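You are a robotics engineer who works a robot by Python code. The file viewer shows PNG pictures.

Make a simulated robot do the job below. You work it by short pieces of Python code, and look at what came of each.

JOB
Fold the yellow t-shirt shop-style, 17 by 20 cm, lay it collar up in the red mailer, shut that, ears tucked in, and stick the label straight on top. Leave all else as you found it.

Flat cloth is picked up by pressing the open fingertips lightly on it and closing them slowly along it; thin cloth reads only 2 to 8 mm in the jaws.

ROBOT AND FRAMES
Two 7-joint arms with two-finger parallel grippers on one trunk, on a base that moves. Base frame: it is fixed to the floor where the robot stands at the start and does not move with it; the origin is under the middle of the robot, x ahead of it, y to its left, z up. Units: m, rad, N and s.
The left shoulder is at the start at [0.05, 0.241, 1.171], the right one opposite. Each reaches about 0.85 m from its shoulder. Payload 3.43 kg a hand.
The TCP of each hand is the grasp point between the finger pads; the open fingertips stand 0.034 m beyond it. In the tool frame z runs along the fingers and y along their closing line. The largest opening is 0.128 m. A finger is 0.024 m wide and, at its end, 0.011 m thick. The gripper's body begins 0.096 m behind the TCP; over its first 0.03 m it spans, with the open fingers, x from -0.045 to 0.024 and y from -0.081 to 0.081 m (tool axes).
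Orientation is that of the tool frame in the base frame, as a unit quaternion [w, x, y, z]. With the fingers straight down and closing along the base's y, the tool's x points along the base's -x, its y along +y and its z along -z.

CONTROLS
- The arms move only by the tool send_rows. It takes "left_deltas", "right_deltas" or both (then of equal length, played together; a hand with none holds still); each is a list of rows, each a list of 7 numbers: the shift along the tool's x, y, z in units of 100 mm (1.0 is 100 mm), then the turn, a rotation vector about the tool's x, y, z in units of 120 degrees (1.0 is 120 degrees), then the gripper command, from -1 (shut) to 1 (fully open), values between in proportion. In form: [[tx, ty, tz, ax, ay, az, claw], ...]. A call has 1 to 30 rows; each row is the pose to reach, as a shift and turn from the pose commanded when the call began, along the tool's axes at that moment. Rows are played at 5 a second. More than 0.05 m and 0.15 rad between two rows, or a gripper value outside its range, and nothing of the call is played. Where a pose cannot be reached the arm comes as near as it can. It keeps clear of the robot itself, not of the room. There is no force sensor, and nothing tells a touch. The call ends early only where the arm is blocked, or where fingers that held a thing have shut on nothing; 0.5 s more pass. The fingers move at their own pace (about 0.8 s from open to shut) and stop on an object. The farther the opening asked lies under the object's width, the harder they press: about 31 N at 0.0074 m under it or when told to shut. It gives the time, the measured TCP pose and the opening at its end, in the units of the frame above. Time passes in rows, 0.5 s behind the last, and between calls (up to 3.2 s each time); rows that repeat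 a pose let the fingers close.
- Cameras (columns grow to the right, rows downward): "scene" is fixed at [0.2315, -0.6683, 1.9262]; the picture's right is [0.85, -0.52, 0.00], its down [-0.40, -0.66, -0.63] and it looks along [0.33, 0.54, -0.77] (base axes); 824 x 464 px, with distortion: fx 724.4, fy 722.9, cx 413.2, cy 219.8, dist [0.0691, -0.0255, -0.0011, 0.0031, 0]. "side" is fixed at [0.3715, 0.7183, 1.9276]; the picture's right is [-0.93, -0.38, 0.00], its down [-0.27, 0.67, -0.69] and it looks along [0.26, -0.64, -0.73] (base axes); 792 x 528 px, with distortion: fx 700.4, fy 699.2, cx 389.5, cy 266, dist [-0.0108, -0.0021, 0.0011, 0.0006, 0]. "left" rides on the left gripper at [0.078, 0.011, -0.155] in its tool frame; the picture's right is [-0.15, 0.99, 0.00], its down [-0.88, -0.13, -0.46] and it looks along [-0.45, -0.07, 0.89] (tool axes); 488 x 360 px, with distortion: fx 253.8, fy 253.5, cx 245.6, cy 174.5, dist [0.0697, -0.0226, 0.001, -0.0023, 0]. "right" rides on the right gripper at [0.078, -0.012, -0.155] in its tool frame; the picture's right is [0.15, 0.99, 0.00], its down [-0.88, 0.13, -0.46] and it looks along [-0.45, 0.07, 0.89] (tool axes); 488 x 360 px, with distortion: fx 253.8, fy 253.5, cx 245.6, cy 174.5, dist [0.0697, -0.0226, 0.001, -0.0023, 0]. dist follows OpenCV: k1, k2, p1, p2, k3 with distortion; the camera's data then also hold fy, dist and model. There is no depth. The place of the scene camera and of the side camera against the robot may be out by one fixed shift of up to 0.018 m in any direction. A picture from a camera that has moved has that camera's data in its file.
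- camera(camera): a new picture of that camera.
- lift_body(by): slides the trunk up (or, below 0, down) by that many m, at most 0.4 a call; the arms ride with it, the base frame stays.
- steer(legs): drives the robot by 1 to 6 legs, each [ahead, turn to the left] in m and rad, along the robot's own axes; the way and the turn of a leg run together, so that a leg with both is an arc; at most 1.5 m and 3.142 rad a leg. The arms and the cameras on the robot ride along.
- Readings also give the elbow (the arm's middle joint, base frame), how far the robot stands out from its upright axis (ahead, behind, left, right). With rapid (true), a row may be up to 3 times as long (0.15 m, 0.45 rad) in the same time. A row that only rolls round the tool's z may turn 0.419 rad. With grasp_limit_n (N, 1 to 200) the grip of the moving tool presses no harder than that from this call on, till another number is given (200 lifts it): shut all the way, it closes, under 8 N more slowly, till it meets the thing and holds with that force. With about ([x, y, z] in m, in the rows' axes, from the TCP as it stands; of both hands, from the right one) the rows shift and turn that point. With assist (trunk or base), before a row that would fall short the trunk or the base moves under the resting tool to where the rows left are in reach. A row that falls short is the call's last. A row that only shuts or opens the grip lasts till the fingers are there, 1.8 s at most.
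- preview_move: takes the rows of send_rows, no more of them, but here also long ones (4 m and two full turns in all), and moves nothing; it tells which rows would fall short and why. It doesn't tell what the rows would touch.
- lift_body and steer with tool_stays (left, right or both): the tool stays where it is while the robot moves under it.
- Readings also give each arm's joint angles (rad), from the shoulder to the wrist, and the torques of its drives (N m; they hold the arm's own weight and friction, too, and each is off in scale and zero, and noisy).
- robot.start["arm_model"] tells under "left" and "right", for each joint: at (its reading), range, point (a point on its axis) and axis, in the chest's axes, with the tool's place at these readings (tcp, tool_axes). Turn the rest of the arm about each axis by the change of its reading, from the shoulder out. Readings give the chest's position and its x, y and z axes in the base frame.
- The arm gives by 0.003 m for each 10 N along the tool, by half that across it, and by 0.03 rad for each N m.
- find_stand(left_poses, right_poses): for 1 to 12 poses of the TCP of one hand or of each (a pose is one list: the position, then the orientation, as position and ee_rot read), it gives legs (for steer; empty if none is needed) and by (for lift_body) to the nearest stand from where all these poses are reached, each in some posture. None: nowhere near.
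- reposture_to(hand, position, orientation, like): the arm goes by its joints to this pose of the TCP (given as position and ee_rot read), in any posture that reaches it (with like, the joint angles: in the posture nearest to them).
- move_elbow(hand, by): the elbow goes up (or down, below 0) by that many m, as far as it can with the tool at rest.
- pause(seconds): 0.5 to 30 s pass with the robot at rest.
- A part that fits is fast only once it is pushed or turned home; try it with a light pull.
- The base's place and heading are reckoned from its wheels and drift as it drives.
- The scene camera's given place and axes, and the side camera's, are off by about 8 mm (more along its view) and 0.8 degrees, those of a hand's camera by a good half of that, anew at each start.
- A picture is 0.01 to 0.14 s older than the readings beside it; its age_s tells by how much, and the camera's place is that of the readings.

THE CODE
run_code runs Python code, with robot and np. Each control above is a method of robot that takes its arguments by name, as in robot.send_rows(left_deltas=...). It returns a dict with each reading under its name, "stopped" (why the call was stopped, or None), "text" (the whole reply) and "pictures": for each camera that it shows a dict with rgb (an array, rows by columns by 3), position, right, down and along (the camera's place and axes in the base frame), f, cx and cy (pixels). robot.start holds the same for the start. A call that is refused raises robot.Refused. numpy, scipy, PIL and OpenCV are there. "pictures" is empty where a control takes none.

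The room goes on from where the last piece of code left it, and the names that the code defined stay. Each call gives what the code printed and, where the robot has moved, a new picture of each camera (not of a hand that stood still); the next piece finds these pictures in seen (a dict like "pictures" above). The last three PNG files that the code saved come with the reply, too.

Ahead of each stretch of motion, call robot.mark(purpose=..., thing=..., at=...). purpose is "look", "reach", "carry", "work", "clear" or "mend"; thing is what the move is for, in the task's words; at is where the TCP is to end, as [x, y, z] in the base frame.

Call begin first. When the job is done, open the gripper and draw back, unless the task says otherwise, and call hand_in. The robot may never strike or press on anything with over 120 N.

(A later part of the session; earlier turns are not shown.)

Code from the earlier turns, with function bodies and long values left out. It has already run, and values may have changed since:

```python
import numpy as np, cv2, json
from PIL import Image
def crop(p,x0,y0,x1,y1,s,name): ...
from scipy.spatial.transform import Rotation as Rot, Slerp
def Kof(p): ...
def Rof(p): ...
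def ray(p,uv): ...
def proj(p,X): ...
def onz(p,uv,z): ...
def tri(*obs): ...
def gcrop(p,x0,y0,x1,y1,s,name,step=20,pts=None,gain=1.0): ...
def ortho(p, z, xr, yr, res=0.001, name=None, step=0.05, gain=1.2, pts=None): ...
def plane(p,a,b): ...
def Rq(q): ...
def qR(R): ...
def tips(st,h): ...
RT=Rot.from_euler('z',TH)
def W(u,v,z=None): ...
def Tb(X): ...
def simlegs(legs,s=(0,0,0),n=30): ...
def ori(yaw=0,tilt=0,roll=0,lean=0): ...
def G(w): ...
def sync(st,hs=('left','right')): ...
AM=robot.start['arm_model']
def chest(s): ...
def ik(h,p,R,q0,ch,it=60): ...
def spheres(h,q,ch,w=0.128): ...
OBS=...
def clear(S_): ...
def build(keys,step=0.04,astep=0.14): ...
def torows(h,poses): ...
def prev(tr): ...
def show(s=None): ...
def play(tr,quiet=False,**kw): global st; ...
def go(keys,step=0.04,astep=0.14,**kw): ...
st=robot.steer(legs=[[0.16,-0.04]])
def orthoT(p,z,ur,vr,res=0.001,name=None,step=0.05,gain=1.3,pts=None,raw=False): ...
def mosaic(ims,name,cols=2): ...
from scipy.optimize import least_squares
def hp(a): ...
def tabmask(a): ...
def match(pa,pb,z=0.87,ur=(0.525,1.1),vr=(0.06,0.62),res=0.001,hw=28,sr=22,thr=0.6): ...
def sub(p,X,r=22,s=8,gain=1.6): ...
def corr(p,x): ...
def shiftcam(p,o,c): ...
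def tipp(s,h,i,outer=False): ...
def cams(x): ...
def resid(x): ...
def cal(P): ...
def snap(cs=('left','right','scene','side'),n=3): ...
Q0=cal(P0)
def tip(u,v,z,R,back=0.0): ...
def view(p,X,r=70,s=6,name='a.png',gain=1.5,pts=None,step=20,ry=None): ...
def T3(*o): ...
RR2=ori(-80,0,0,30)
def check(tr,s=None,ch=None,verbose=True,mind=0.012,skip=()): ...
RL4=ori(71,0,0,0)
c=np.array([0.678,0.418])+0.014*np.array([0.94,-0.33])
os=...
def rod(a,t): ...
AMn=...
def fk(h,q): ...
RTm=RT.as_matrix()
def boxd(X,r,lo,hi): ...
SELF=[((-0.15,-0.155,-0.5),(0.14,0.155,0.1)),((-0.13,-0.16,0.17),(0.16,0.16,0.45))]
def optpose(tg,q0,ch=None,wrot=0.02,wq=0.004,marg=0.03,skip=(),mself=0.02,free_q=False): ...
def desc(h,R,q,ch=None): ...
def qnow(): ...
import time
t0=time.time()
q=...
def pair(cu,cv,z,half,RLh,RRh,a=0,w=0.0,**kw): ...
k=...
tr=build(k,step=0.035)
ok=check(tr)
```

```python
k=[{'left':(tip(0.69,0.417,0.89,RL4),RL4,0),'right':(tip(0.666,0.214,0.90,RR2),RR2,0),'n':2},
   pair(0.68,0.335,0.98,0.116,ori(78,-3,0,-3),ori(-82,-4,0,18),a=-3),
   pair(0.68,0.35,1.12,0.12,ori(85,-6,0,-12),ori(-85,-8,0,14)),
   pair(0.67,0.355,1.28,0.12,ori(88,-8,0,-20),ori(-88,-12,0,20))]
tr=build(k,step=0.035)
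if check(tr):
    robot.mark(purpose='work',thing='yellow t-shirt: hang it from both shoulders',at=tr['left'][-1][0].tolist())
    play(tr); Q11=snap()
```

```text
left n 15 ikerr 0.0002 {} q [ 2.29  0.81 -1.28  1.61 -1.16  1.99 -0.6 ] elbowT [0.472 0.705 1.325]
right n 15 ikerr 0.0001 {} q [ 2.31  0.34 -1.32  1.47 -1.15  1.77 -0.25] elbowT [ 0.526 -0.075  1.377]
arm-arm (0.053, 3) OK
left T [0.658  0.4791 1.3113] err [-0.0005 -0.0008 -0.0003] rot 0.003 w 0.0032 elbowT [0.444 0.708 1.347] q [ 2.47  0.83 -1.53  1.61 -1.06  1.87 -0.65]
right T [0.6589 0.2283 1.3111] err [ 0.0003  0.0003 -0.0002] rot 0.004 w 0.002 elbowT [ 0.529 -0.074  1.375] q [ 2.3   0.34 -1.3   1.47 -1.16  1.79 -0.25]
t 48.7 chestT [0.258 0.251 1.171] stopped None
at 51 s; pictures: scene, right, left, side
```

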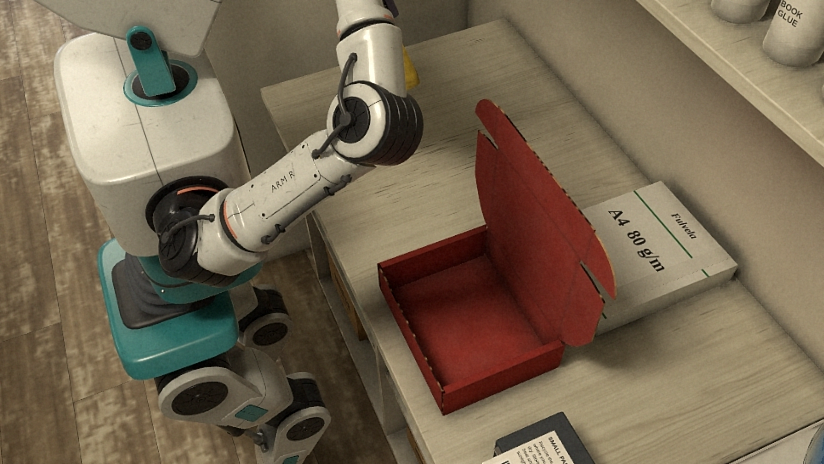

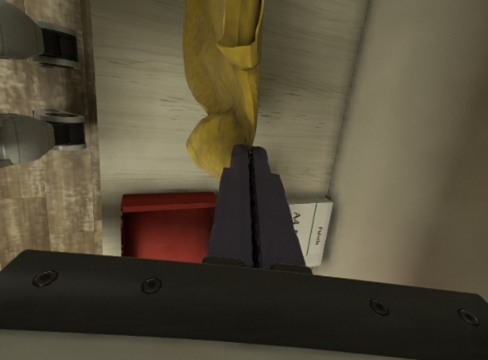

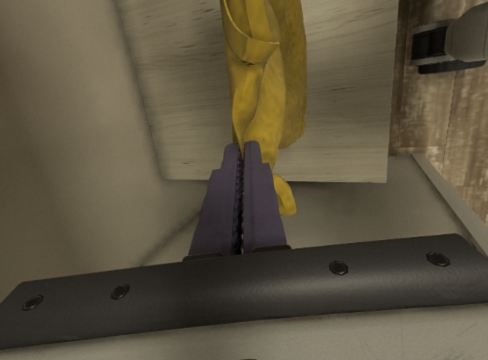

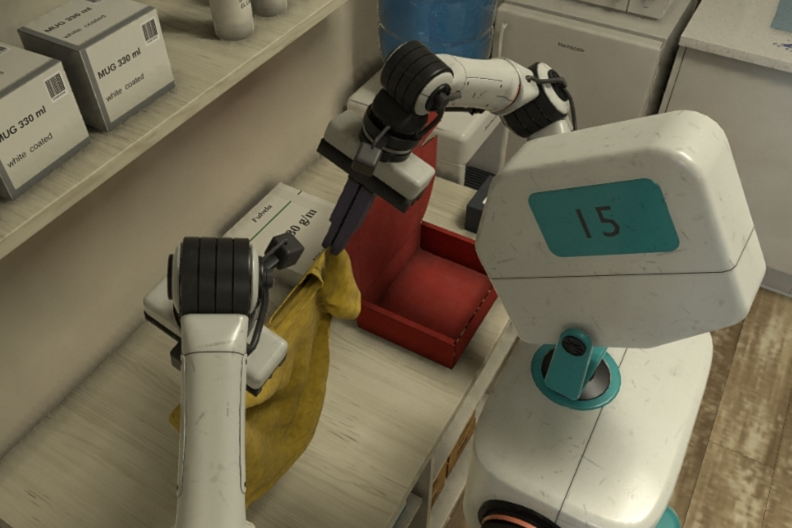

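```python
gcrop(Q11['side'],150,230,380,528,4,'a.png',gain=1.5)
gcrop(Q11['left'],180,0,340,230,4,'b.png',gain=1.7); gcrop(Q11['right'],150,0,310,230,4,'t.png',gain=1.7)
mosaic([Image.open('b.png'),Image.open('t.png')],'b.png'); os.remove('t.png')
gcrop(Q11['scene'],370,20,450,120,5,'c.png',gain=1.5)
```

```text
at 51 s; pictures: a.png, b.png, c.png
```

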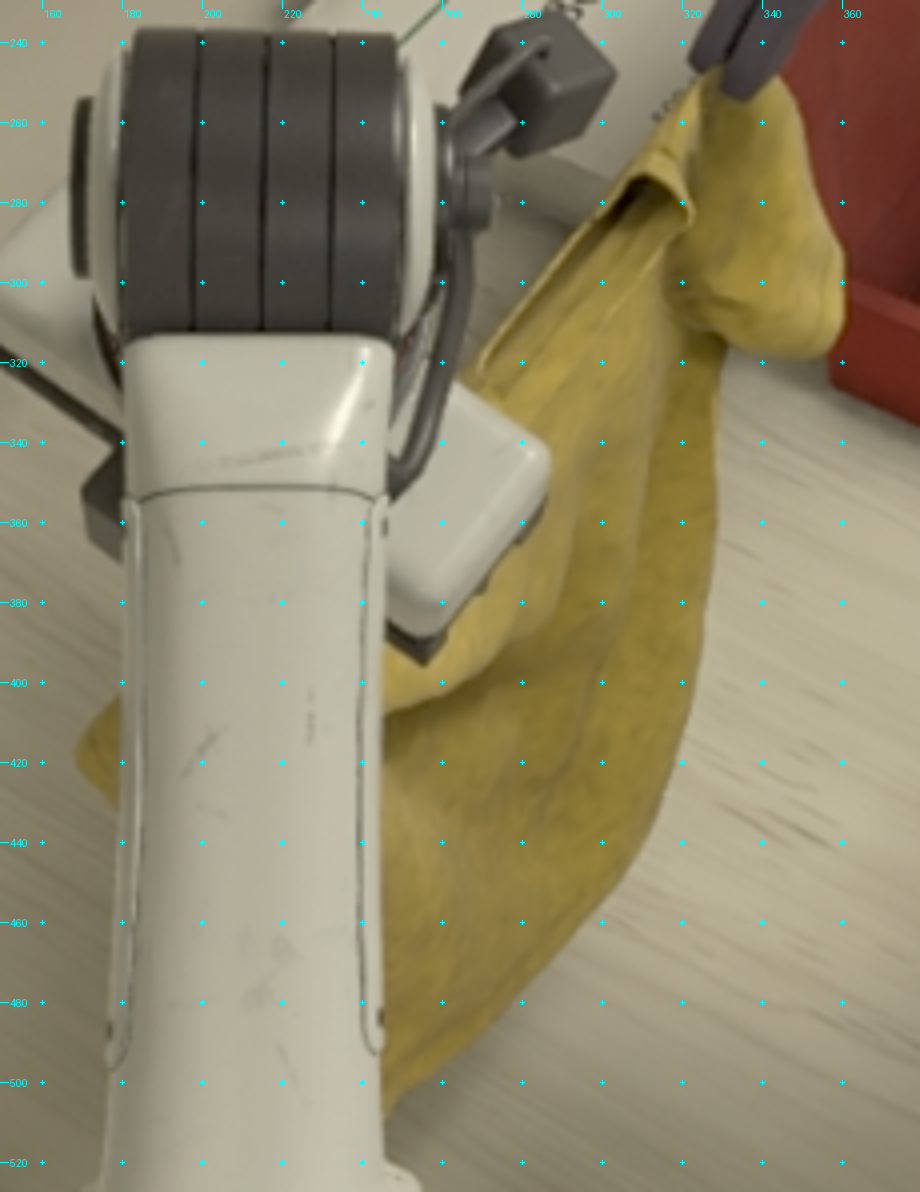

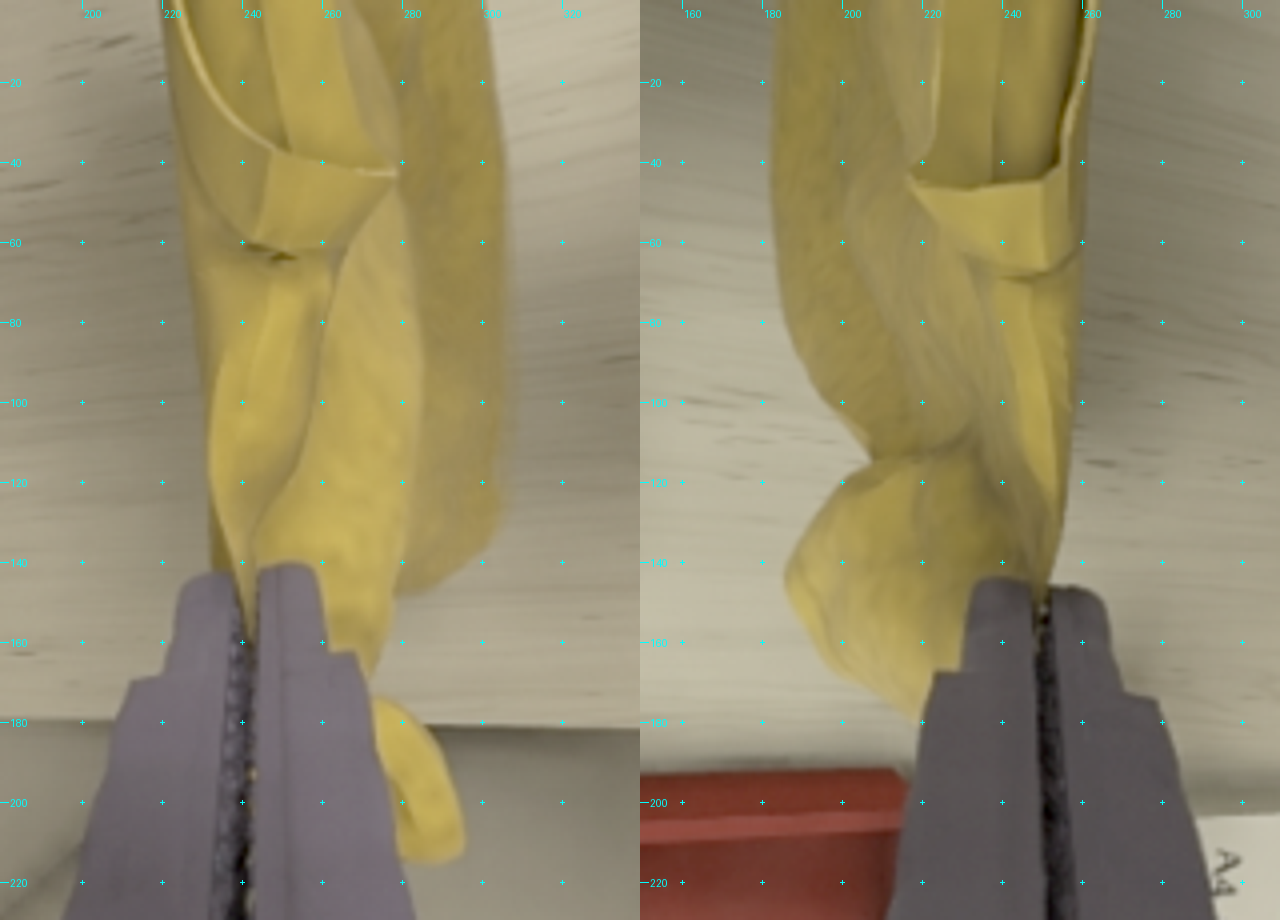

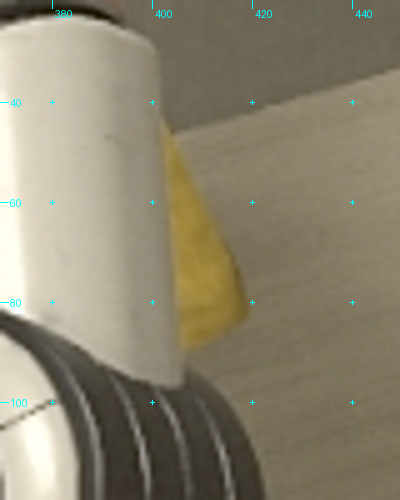

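```python
def onpl(p,uv,ax,val):
    d=Tb(ray(p,uv));o=Tb(p['position']); return (o+d*(val-o[ax])/d[ax]).round(3)
for u in (0.58,0.60,0.62,0.65):
    print(u,[onpl(Q11['side'],uv,0,u) for uv in ((246,508),(275,483),(305,448),(325,400))])
for v in (0.2,0.25,0.3,0.4,0.5): print(v,onpl(Q11['scene'],(419,83),1,v),onpl(Q11['scene'],(406,90),1,v),onpl(Q11['scene'],(403,45),1,v))
for z in (0.9,0.93,0.96): print(z,[onpl(Q11['left'],uv,2,z) for uv in ((302,0),(306,60),(305,130),(285,147))],[onpl(Q11['right'],uv,2,z) for uv in ((184,0),(183,60),(207,115))])
print(onpl(Q11['side'],(169,418),0,0.67),onpl(Q11['side'],(169,418),0,0.64), T3((Q11['side'],(169,418)),(Q11['left'],(293,213))))
```

```text
0.58 [array([0.58 , 0.554, 1.202]), array([0.58 , 0.506, 1.177]), array([0.58 , 0.448, 1.165]), array([0.58 , 0.399, 1.204])]
0.6 [array([0.6  , 0.54 , 1.154]), array([0.6  , 0.489, 1.128]), array([0.6  , 0.427, 1.115]), array([0.6  , 0.375, 1.157])]
0.62 [array([0.62 , 0.526, 1.107]), array([0.62 , 0.473, 1.078]), array([0.62 , 0.407, 1.065]), array([0.62 , 0.351, 1.109])]
0.65 [array([0.65 , 0.506, 1.035]), array([0.65 , 0.448, 1.005]), array([0.65 , 0.376, 0.99 ]), array([0.65 , 0.315, 1.038])]
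0.2 [0.704 0.2   1.161] [0.681 0.2   1.154] [0.678 0.2   1.243]
0.25 [0.726 0.25  1.114] [0.702 0.25  1.108] [0.699 0.25  1.202]
0.3 [0.749 0.3   1.068] [0.723 0.3   1.061] [0.72  0.3   1.161]
0.4 [0.794 0.4   0.975] [0.765 0.4   0.968] [0.761 0.4   1.078]
0.5 [0.839 0.5   0.883] [0.807 0.5   0.874] [0.803 0.5   0.995]
0.9 [array([0.678, 0.292, 0.9  ]), array([0.675, 0.391, 0.9  ]), array([0.683, 0.528, 0.9  ]), array([0.73 , 0.564, 0.9  ])] [array([0.675, 0.449, 0.9  ]), array([0.676, 0.349, 0.9  ]), array([0.729, 0.248, 0.9  ])]
0.93 [array([0.673, 0.299, 0.93 ]), array([0.67 , 0.393, 0.93 ]), array([0.678, 0.522, 0.93 ]), array([0.722, 0.556, 0.93 ])] [array([0.671, 0.44 , 0.93 ]), array([0.671, 0.345, 0.93 ]), array([0.722, 0.25 , 0.93 ])]
0.96 [array([0.668, 0.306, 0.96 ]), array([0.666, 0.395, 0.96 ]), array([0.673, 0.517, 0.96 ]), array([0.715, 0.549, 0.96 ])] [array([0.667, 0.431, 0.96 ]), array([0.667, 0.341, 0.96 ]), array([0.715, 0.251, 0.96 ])]
[0.67  0.543 1.296] [0.64  0.559 1.344] (array([0.6535, 0.5334, 1.2835]), [0.0223, 0.0223])
at 51 s; pictures: none, as the robot has not moved
```

```python
Q12=snap()
ims=[]
for Q in (Q11,Q12):
    gcrop(Q['scene'],370,10,450,120,5,'t.png',gain=1.7); ims.append(Image.open('t.png').copy())
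gcrop(Q12['side'],230,300,350,528,3,'t.png',gain=1.5); ims.append(Image.open('t.png').copy())
mosaic(ims,'a.png',3); os.remove('t.png')
print({c:float(np.abs(Q11[c]['rgb'].astype(int)-Q12[c]['rgb']).max()) for c in Q11})
print(Tb(Q12['left']['position']),Tb(Q12['right']['position']))
for z in (0.93,1.0): print([onpl(Q12['left'],uv,2,z) for uv in ((221,0),(228,80))],[onpl(Q12['right'],uv,2,z) for uv in ((263,0),(258,80))])
```

```text
{'left': 41.0, 'right': 9.0, 'scene': 9.0, 'side': 4.0}
[0.5913 0.4241 1.4574] [0.5962 0.2769 1.4586]
[array([0.824, 0.266, 0.93 ]), array([0.834, 0.406, 0.93 ])] [array([0.82 , 0.474, 0.93 ]), array([0.827, 0.331, 0.93 ])]
[array([0.793, 0.287, 1.   ]), array([0.802, 0.408, 1.   ])] [array([0.79 , 0.448, 1.   ]), array([0.796, 0.324, 1.   ])]
at 51 s; pictures: a.png
```

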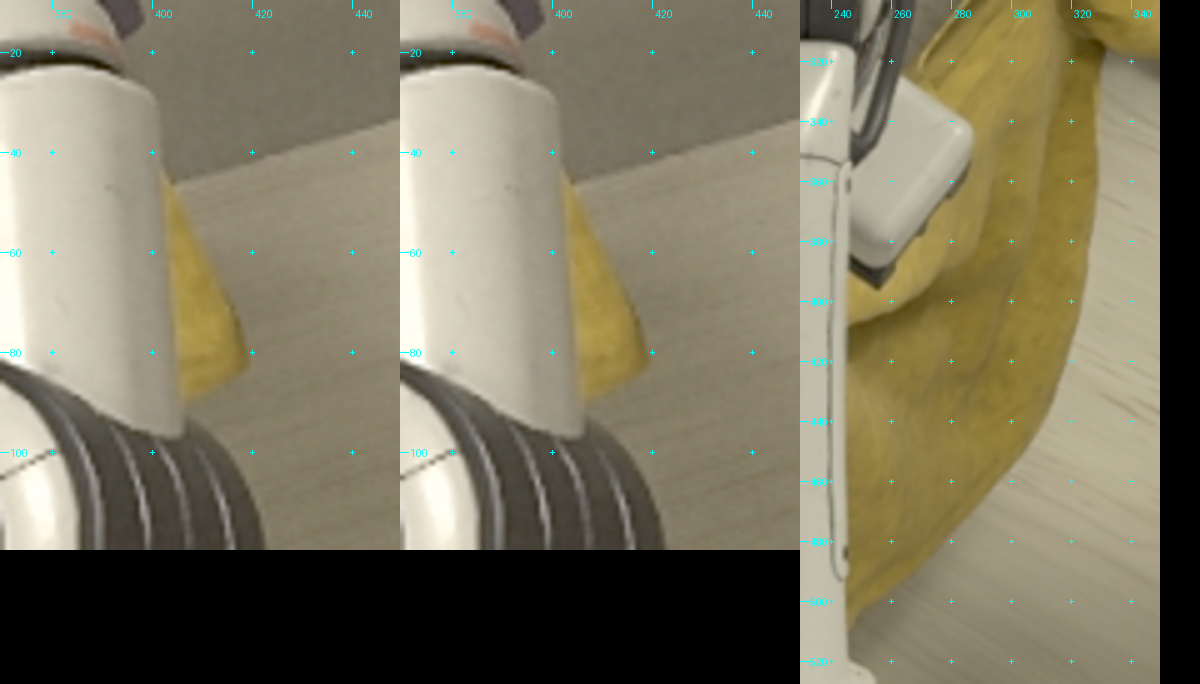

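```python
k=[pair(0.60,0.355,1.26,0.121,ori(88,-12,0,-12),ori(-88,-12,0,10)),
   pair(0.555,0.355,1.235,0.122,ori(88,-14,0,-6),ori(-88,-12,0,4))]
tr=build(k,step=0.02)
ok=check(tr)
print(robot.preview_move(**{h+'_deltas':torows(h,v) for h,v in tr.items()})['text'][:500])
if ok:
    robot.mark(purpose='work',thing='yellow t-shirt: lay it out face down',at=tr['left'][-1][0].tolist())
    play(tr); Q13=snap()
    gcrop(Q13['left'],150,0,340,230,4,'b.png',gain=1.7); gcrop(Q13['right'],150,0,340,230,4,'t.png',gain=1.7)
    mosaic([Image.open('b.png'),Image.open('t.png')],'b.png'); os.remove('t.png')
```

```text
left n 7 ikerr 0.0000 {'wall': (0.031, 6)} q [ 2.48  1.03 -1.5   1.86 -0.73  1.92 -0.47] elbowT [0.412 0.749 1.31 ]
right n 7 ikerr 0.0000 {} q [ 2.26  0.4  -1.23  1.7  -0.86  1.79 -0.02] elbowT [ 0.533 -0.091  1.362]
arm-arm (0.087, 0) OK
every row is in reach
left T [0.552  0.4853 1.2678] err [ 0.0002  0.     -0.    ] rot 0.004 w 0.0032 elbowT [0.413 0.748 1.311] q [ 2.48  1.03 -1.49  1.86 -0.74  1.92 -0.47]
right T [0.5536 0.2258 1.2683] err [ 0.0007 -0.0001  0.0001] rot 0.003 w 0.002 elbowT [ 0.531 -0.091  1.363] q [ 2.26  0.4  -1.24  1.7  -0.86  1.78 -0.02]
t 53.1 chestT [0.258 0.251 1.171] stopped None
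at 56 s; pictures: scene, right, left, side, b.png
```

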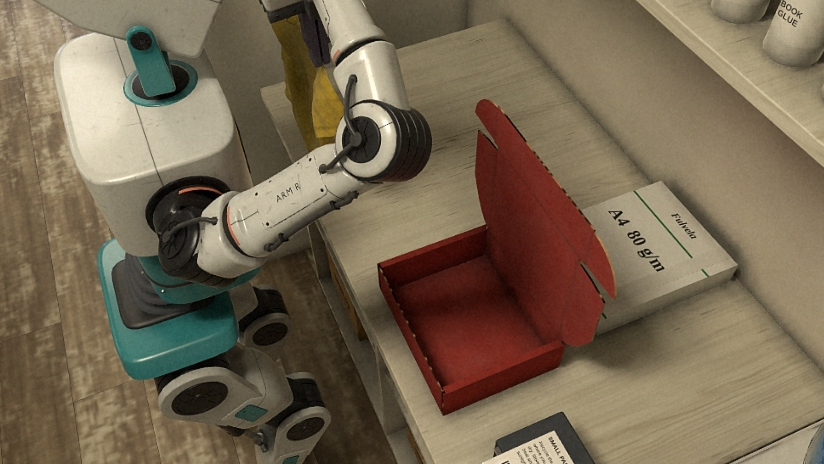

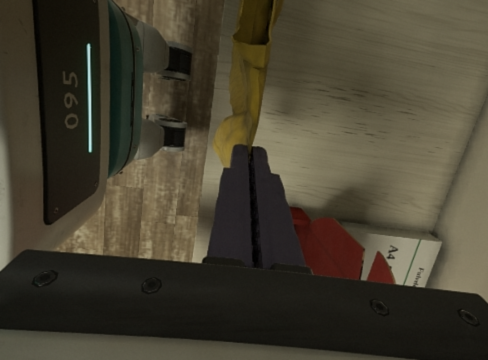

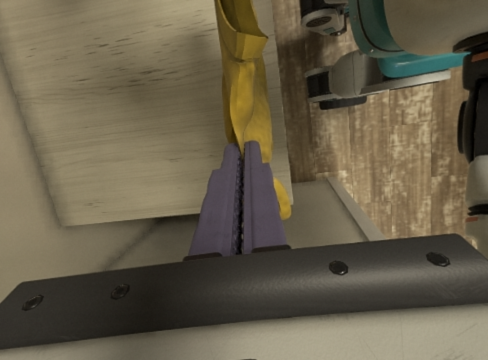

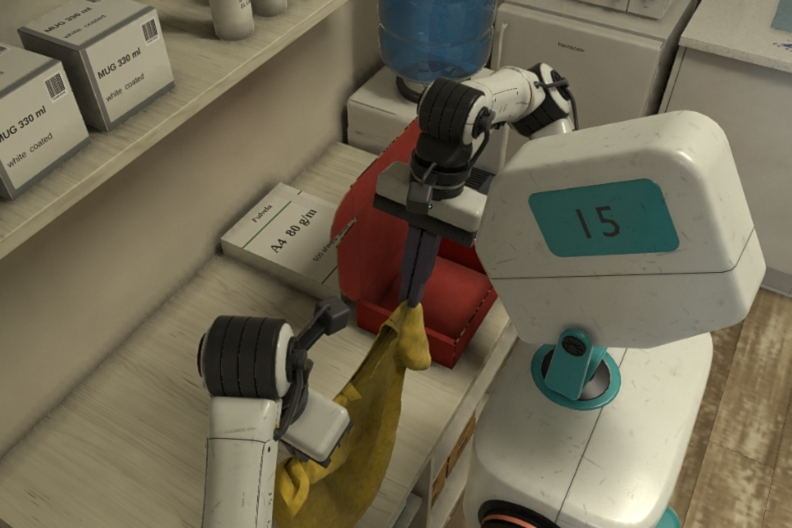

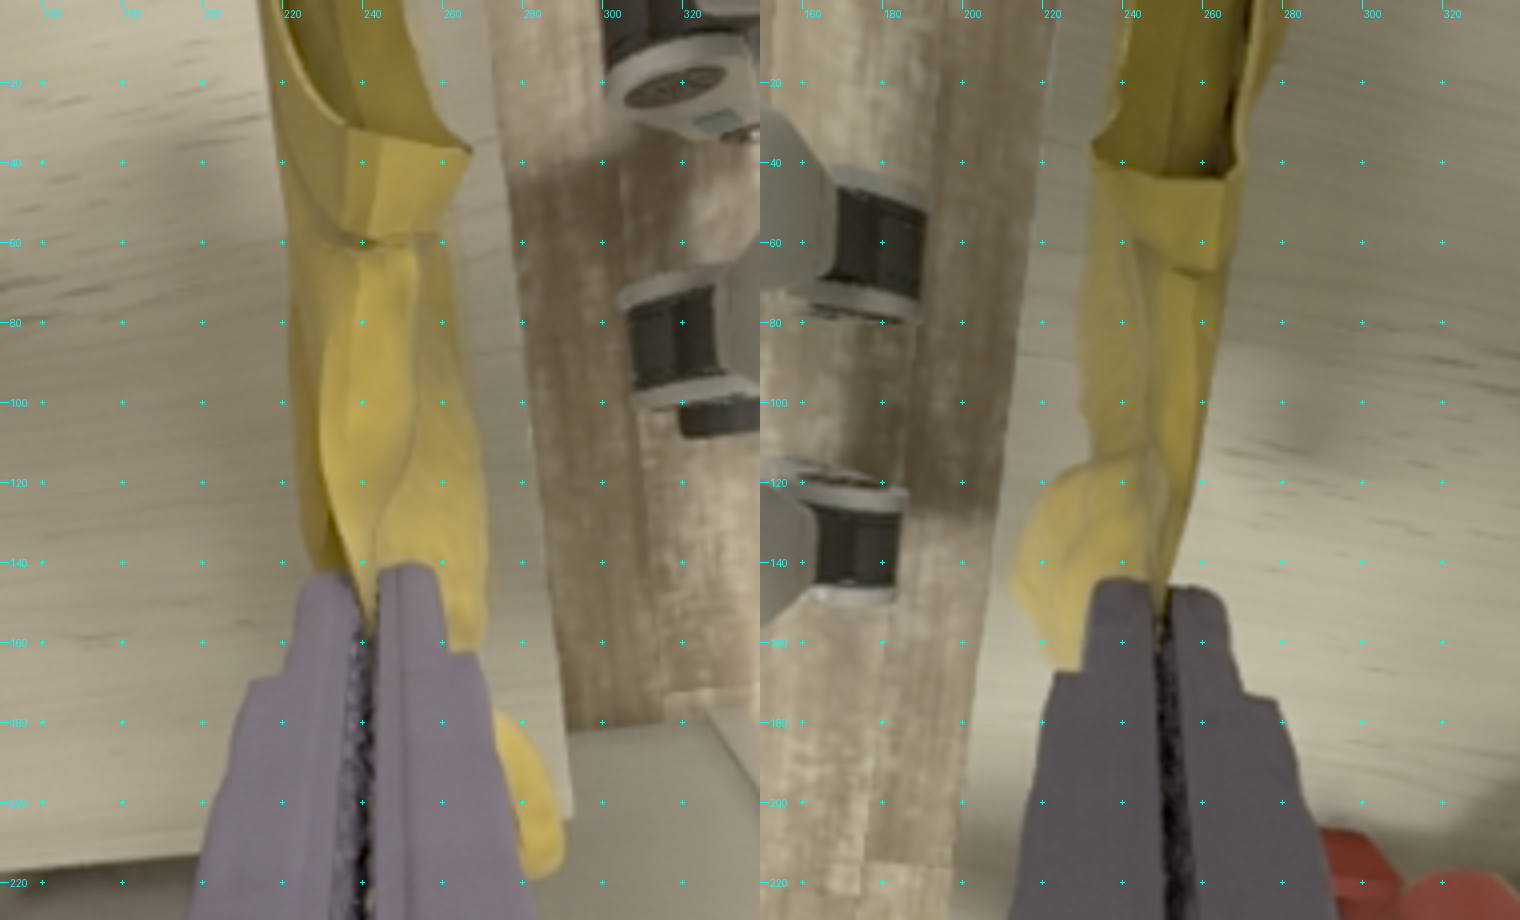

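```python
gcrop(Q13['scene'],250,0,370,170,6,'a.png',gain=1.8,pts=[W(0.555,0.5,0.89),W(0.555,0.21,0.89),W(0.555,0.355,0.89),W(0.555,0.477,1.235),W(0.555,0.233,1.235)])
gcrop(Q13['side'],260,290,450,528,4,'b.png',gain=1.6,pts=[W(0.555,0.5,0.89),W(0.555,0.21,0.89),W(0.555,0.355,0.89),W(0.555,0.477,1.235),W(0.555,0.233,1.235)])
```

```text
at 56 s; pictures: a.png, b.png
```

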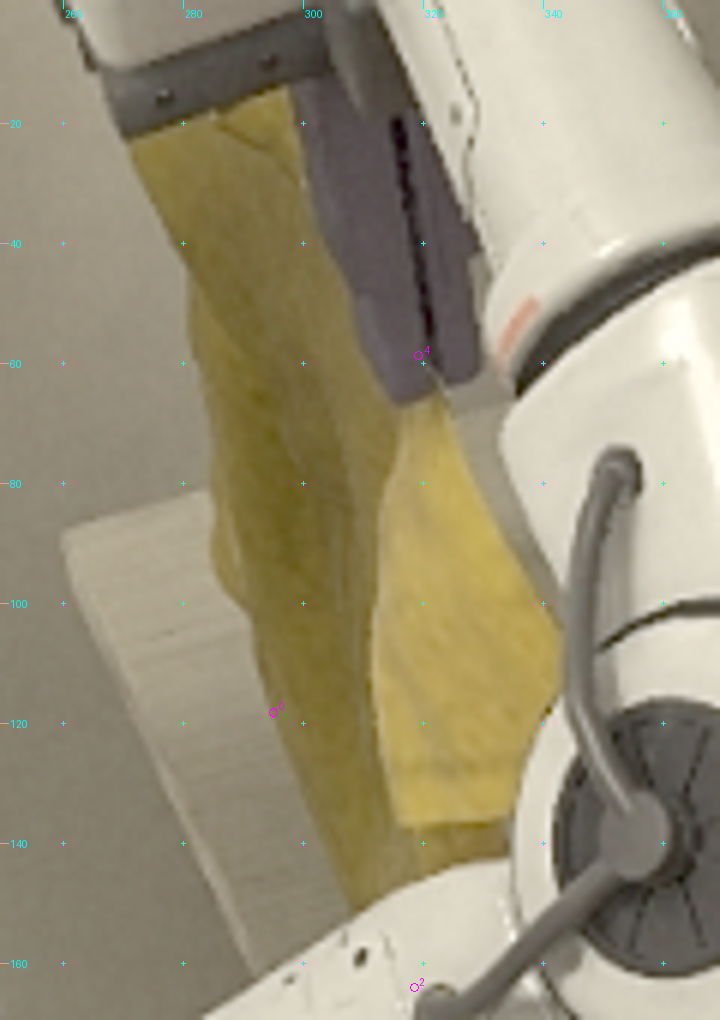

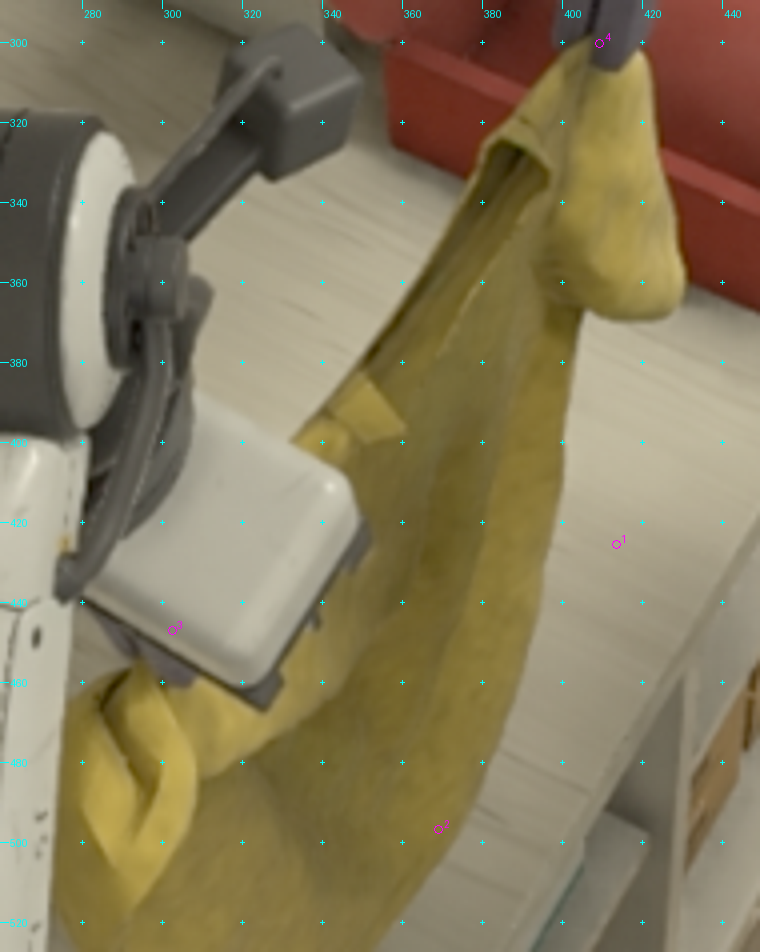

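```python
def drive(legs,**kw):
    global st
    old=st; c0,C0=chest(old)
    st=robot.steer(legs=[[float(a),float(b)] for a,b in legs],**kw)
    stay=kw.get('tool_stays'); hs=[h for h in ('left','right') if stay not in (h,'both')]
    sync(st); show()
robot.mark(purpose='work',thing='yellow t-shirt: draw it over the table edge, face down',at=W(0.915,0.48,0.90).tolist())
drive([[-0.135,0]])
def pr2(uR,z,dl,dz,RLh,RRh,cv=0.36,half=0.122,**kw):
    return dict({'left':(tip(uR-dl,cv+half,z-dz,RLh),RLh,0),'right':(tip(uR,cv-half,z,RRh),RRh,0)},**kw)
k=[pr2(0.43,1.15,0,0.02,ori(88,-10,0,-4),ori(-88,-10,0,4),cv=0.345),
   pr2(0.50,1.06,0.008,0.02,ori(88,-8,0,0),ori(-88,-8,0,0),cv=0.345),
   pr2(0.62,0.98,0.018,0.012,ori(88,-5,0,0),ori(-88,-5,0,0),cv=0.355),
   pr2(0.745,0.915,0.022,0.003,ori(88,-2,0,-5),ori(-88,-8,0,18),cv=0.365)]
tr=build(k,step=0.03)
ok=check(tr); print(robot.preview_move(**{h+'_deltas':torows(h,v) for h,v in tr.items()})['text'][:500])
```

```text
left T [0.4108 0.4849 1.268 ] err [0. 0. 0.] rot 0.000 w 0.0032 elbowT [0.272 0.748 1.311] q [ 2.48  1.03 -1.49  1.86 -0.74  1.92 -0.47]
right T [0.4137 0.2254 1.2685] err [0. 0. 0.] rot 0.000 w 0.002 elbowT [ 0.392 -0.093  1.362] q [ 2.26  0.4  -1.24  1.7  -0.85  1.78 -0.03]
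t 58.0 chestT [0.118 0.25  1.171] stopped None
left n 18 ikerr 0.0000 {'wall': (0.022, 3)} q [ 1.74  0.55 -1.87  1.15 -1.36  1.36 -1.05] elbowT [0.436 0.638 1.213]
right n 18 ikerr 0.0000 {'lid': (0.045, 17)} q [ 1.65  0.2  -1.71  1.17 -1.63  1.19 -0.57] elbowT [ 0.477 -0.031  1.193]
arm-arm (0.051, 15) OK
every row is in reach
at 59 s; pictures: scene, right, left, side
```

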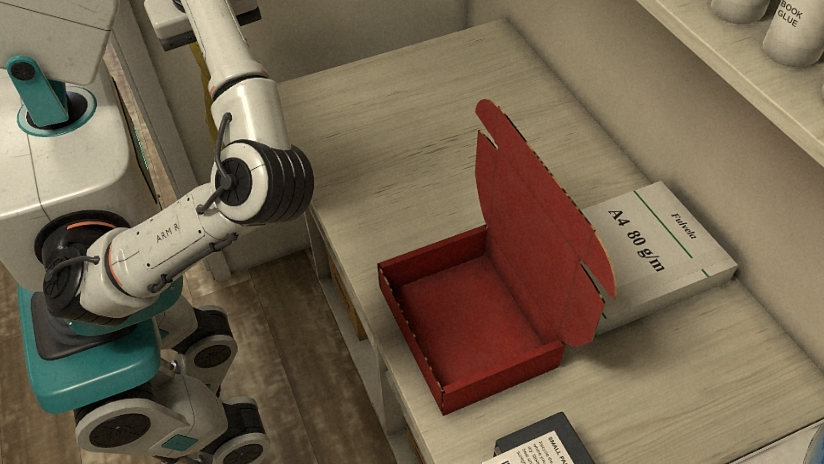

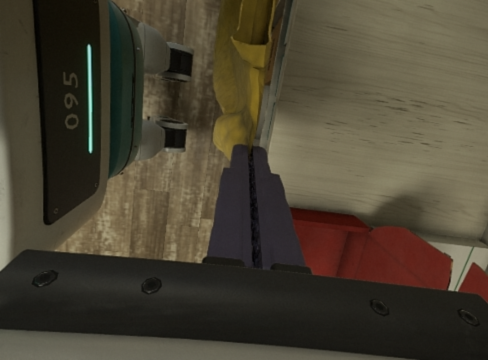

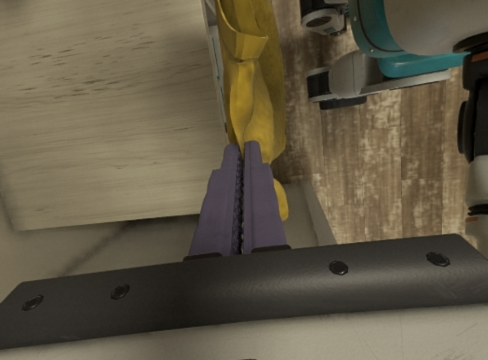

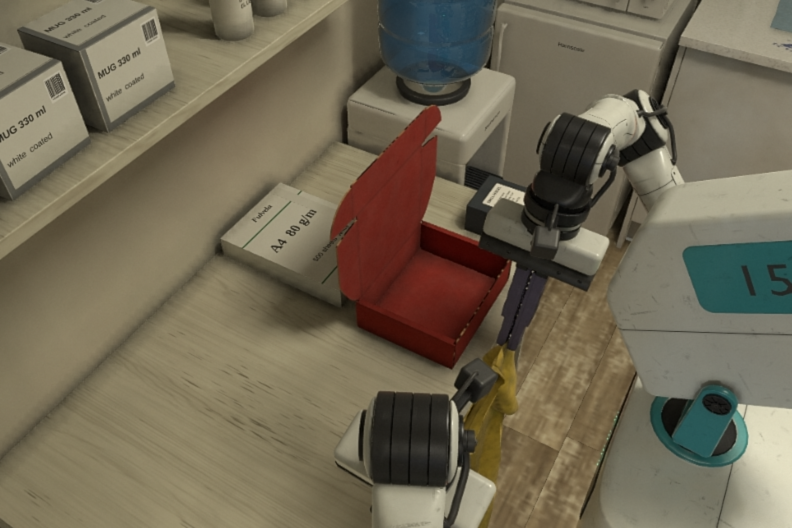

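```python
c,C=chest(st); chF=(c+W(0.172,0,0),C)
q={'left':np.array([1.74,0.55,-1.87,1.15,-1.36,1.36,-1.05]),'right':np.array([1.65,0.2,-1.71,1.17,-1.63,1.19,-0.57])}
for cv in (0.375,0.39):
    o,q2,cst=optpose({'left':(np.array([0.893,cv+0.122,0.89]),ori(88)),'right':(np.array([0.915,cv-0.122,0.89]),ori(-88))},q,chF,marg=0.035)
    print(cv,cst); [print('  ',desc(h,o[h][1],q2[h],chF)) for h in o]
for RRe in (ori(-88,8,0,8),ori(-88,12,0,10),ori(-88,5,0,5)):
  for RLe in (ori(88,-10,0,0),):
    k=[pr2(0.43,1.15,0,0.02,ori(88,-10,0,-4),ori(-88,-10,0,4),cv=0.345),
       pr2(0.50,1.06,0.008,0.02,ori(88,-8,0,0),ori(-88,-6,0,0),cv=0.36),
       pr2(0.62,0.98,0.018,0.012,ori(88,-8,0,0),ori(-88,0,0,0),cv=0.38),
       pr2(0.73,0.915,0.022,0.003,RLe,RRe,cv=0.39)]
    tr=build(k,step=0.03); ok=check(tr)
    qq=qnow()
    for h in tr:
        for p,R,w in tr[h]: qq[h],e=ik(h,p,R,qq[h],chest(st))
    print('after drive',desc('right',RRe,qq['right'],chF),clear(spheres('right',qq['right'],chF))['lid'])
```

```text
0.375 6.596325154171021e-05
   l z[ 0.01 -0.01 -1.  ] y[-1.    0.03 -0.01] q[ 1.7   0.49 -1.88  1.02 -1.34  1.41 -1.11] el[0.62 0.62 1.2 ] {}
   r z[ 0.42 -0.27 -0.87] y[0.91 0.1  0.41] q[ 1.84 -0.26 -2.3   0.96 -1.4   1.18 -0.42] el[0.63 0.11 1.24] {}
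0.39 5.678810620651726e-05
   l z[-0.   -0.02 -1.  ] y[-1.    0.02  0.  ] q[ 1.69  0.5  -1.87  0.98 -1.32  1.42 -1.16] el[0.62 0.63 1.2 ] {}
   r z[ 0.39 -0.25 -0.88] y[0.92 0.11 0.38] q[ 1.75 -0.26 -2.15  0.85 -1.51  1.28 -0.49] el[0.63 0.11 1.21] {}
left n 18 ikerr 0.0000 {'wall': (0.022, 4)} q [ 1.71  0.62 -1.82  1.05 -1.22  1.42 -1.23] elbowT [0.426 0.657 1.202]
right n 18 ikerr 0.0001 {} q [ 1.66 -0.25 -1.8   0.53 -1.51  1.51 -0.83] elbowT [0.464 0.108 1.191]
arm-arm (0.028, 17) OK
after drive r z[ 0.14 -0.13 -0.98] y[0.99 0.05 0.14] q[ 1.66 -0.25 -1.8   0.53 -1.51  1.51 -0.83] el[0.64 0.11 1.19] {'lid': 0.012} 0.011951421327620643
left n 18 ikerr 0.0000 {'wall': (0.022, 4)} q [ 1.71  0.62 -1.82  1.05 -1.22  1.42 -1.23] elbowT [0.426 0.657 1.202]
right n 18 ikerr 0.0001 {} q [ 1.66 -0.29 -1.84  0.53 -1.54  1.52 -0.8 ] elbowT [0.459 0.119 1.191]
arm-arm (0.021, 17) OK
after drive r z[ 0.18 -0.2  -0.96] y[0.98 0.07 0.17] q[ 1.66 -0.29 -1.84  0.53 -1.54  1.52 -0.8 ] el[0.63 0.12 1.19] {'lid': 0.027} 0.026986990701537497
left n 18 ikerr 0.0000 {'wall': (0.022, 4)} q [ 1.71  0.62 -1.82  1.05 -1.22  1.42 -1.23] elbowT [0.426 0.657 1.202]
right n 18 ikerr 0.0001 {} q [ 1.64 -0.28 -1.77  0.41 -1.47  1.53 -0.92] elbowT [0.461 0.116 1.186]
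arm-arm (0.035, 17) OK
after drive r z[ 0.09 -0.08 -0.99] y[1.   0.04 0.09] q[ 1.64 -0.28 -1.77  0.41 -1.47  1.53 -0.92] el[0.63 0.12 1.19] {'lid': 0.011} 0.010657745577207792
at 59 s; pictures: none, as the robot has not moved
```

```python
RRe=ori(-88,13,0,14); RLe=ori(88,-12,0,0)
k=[pr2(0.43,1.15,0,0.02,ori(88,-10,0,-4),ori(-88,-10,0,4),cv=0.35),
   pr2(0.50,1.06,0.008,0.02,ori(88,-8,0,0),ori(-88,-6,0,0),cv=0.375),
   pr2(0.62,0.98,0.018,0.012,ori(88,-10,0,0),ori(-88,2,0,4),cv=0.39),
   pr2(0.725,0.92,0.022,0.003,RLe,RRe,cv=0.39)]
tr=build(k,step=0.03)
if check(tr):
    play(tr); Q14=snap()
    print('after drive',clear(spheres('right',st['right_joint angles'],chF)),clear(spheres('left',st['left_joint angles'],chF)))
```

```text
left n 17 ikerr 0.0000 {'wall': (0.018, 4)} q [ 1.71  0.65 -1.81  1.07 -1.2   1.42 -1.23] elbowT [0.421 0.665 1.203]
right n 17 ikerr 0.0001 {} q [ 1.7  -0.21 -1.86  0.76 -1.58  1.48 -0.66] elbowT [0.466 0.094 1.205]
arm-arm (0.032, 15) OK
left T [0.7033 0.5185 0.9502] err [ 0.0001 -0.0005 -0.0001] rot 0.007 w 0.0032 elbowT [0.422 0.665 1.2  ] q [ 1.7   0.65 -1.79  1.07 -1.22  1.43 -1.23]
right T [0.7167 0.2743 0.9528] err [ 0.0002 -0.0008  0.0007] rot 0.003 w 0.002 elbowT [0.467 0.095 1.205] q [ 1.7  -0.21 -1.86  0.76 -1.58  1.48 -0.66]
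t 67.1 chestT [0.118 0.25  1.171] stopped None
after drive {'lid': np.float64(0.01599333540771615), 'wall': np.float64(0.41844788194849325), 'shelf': np.float64(0.10956452131534135), 'back': np.float64(0.16337217221778347), 'table': np.float64(0.15203340200867635), 'box': np.float64(0.18837407466183972)} {'lid': np.float64(0.32712322666150884), 'wall': np.float64(0.1157052423635308), 'shelf': np.float64(0.09135334791503806), 'back': np.float64(0.143327708949769), 'table': np.float64(0.16102479187119392), 'box': np.float64(0.4366385072275496)}
at 67 s; pictures: scene, right, left, side
```

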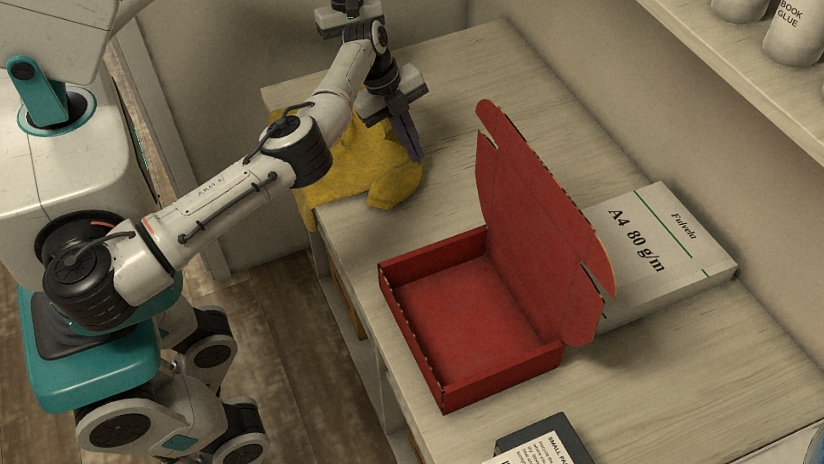

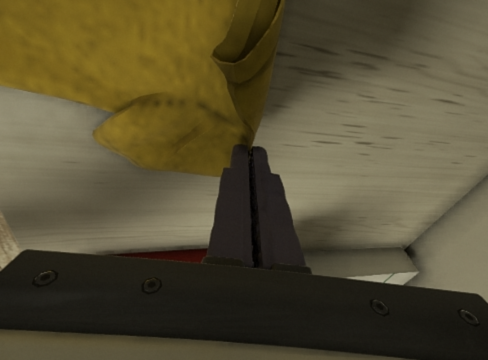

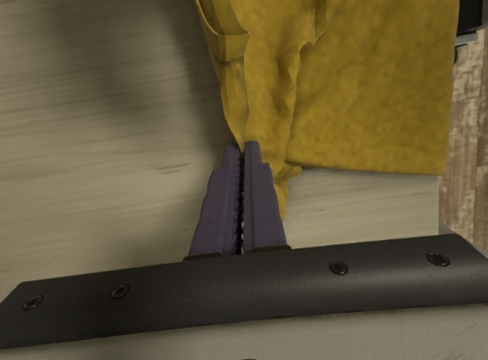

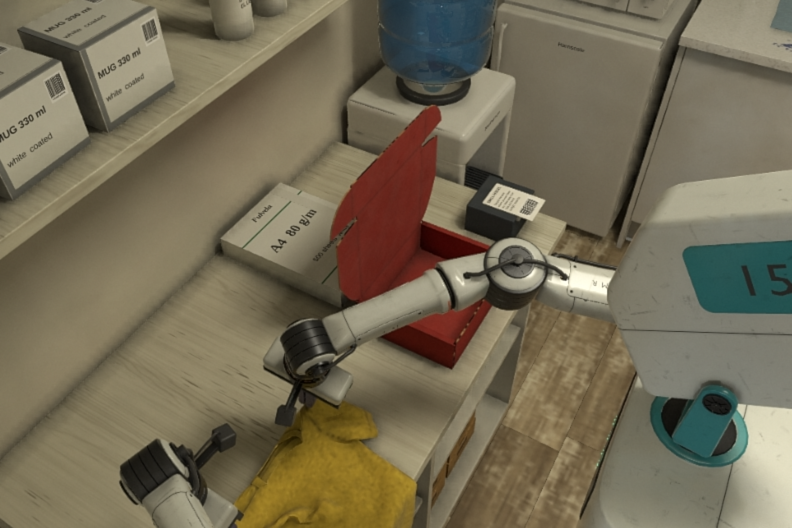

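```python
mosaic([orthoT(Q14[c],0.866,(0.46,0.82),(0.14,0.66),0.0008) for c in ('left','right','side','scene')],'a.png')
S_=spheres('right',st['right_joint angles'],chF); print(np.c_[Tb(S_[:,:3]),S_[:,3]].round(3)[5:12])
for uv in ((476,108),(484,99),(475,168)): print(onpl(Q0['scene'],uv,0,0.761))
print(onpl(Q14['scene'],(310,232),0,0.505),onpl(Q14['scene'],(310,232),1,0.27))
```

```text
[[0.638 0.094 1.205 0.06 ]
 [0.677 0.14  1.2   0.048]
 [0.707 0.177 1.195 0.048]
 [0.738 0.214 1.19  0.048]
 [0.769 0.25  1.186 0.048]
 [0.799 0.287 1.181 0.048]
 [0.83  0.324 1.176 0.048]]
[0.761 0.112 1.157]
[0.761 0.09  1.193]
[0.761 0.1   1.032]
[0.505 0.317 0.743] [0.496 0.27  0.803]
at 67 s; pictures: a.png
```

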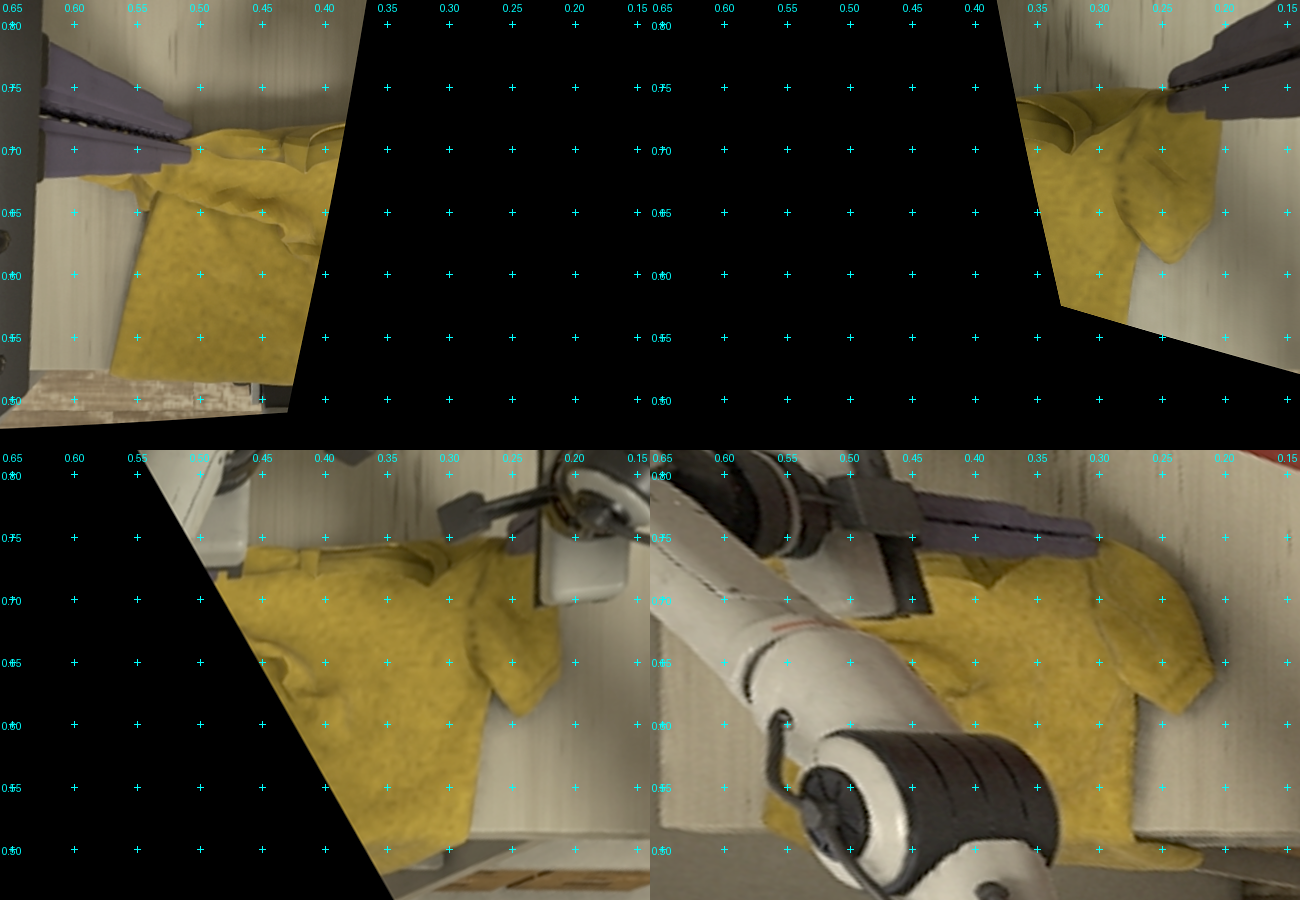

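```python
OBS['lid']=((0.752,-0.275,0.93),(0.77,0.112,1.215))
drive([[0.172,0]])
Q15=snap()
mosaic([orthoT(Q15[c],0.866,(0.48,0.96),(0.14,0.66),0.0008) for c in ('side','scene')],'a.png')
```

```text
left T [0.8527 0.5217 0.95  ] err [0. 0. 0.] rot 0.000 w 0.0032 elbowT [0.57  0.668 1.2  ] q [ 1.7   0.65 -1.79  1.08 -1.22  1.42 -1.23]
right T [0.8667 0.278  0.9527] err [0. 0. 0.] rot 0.000 w 0.002 elbowT [0.617 0.097 1.205] q [ 1.7  -0.21 -1.86  0.76 -1.58  1.48 -0.66]
t 73.2 chestT [0.268 0.251 1.171] stopped stopped in leg 1: the robot was blocked (the scanner: something stands in the base's way); the commanded pose is now the measured one
at 73 s; pictures: scene, right, left, side, a.png
```

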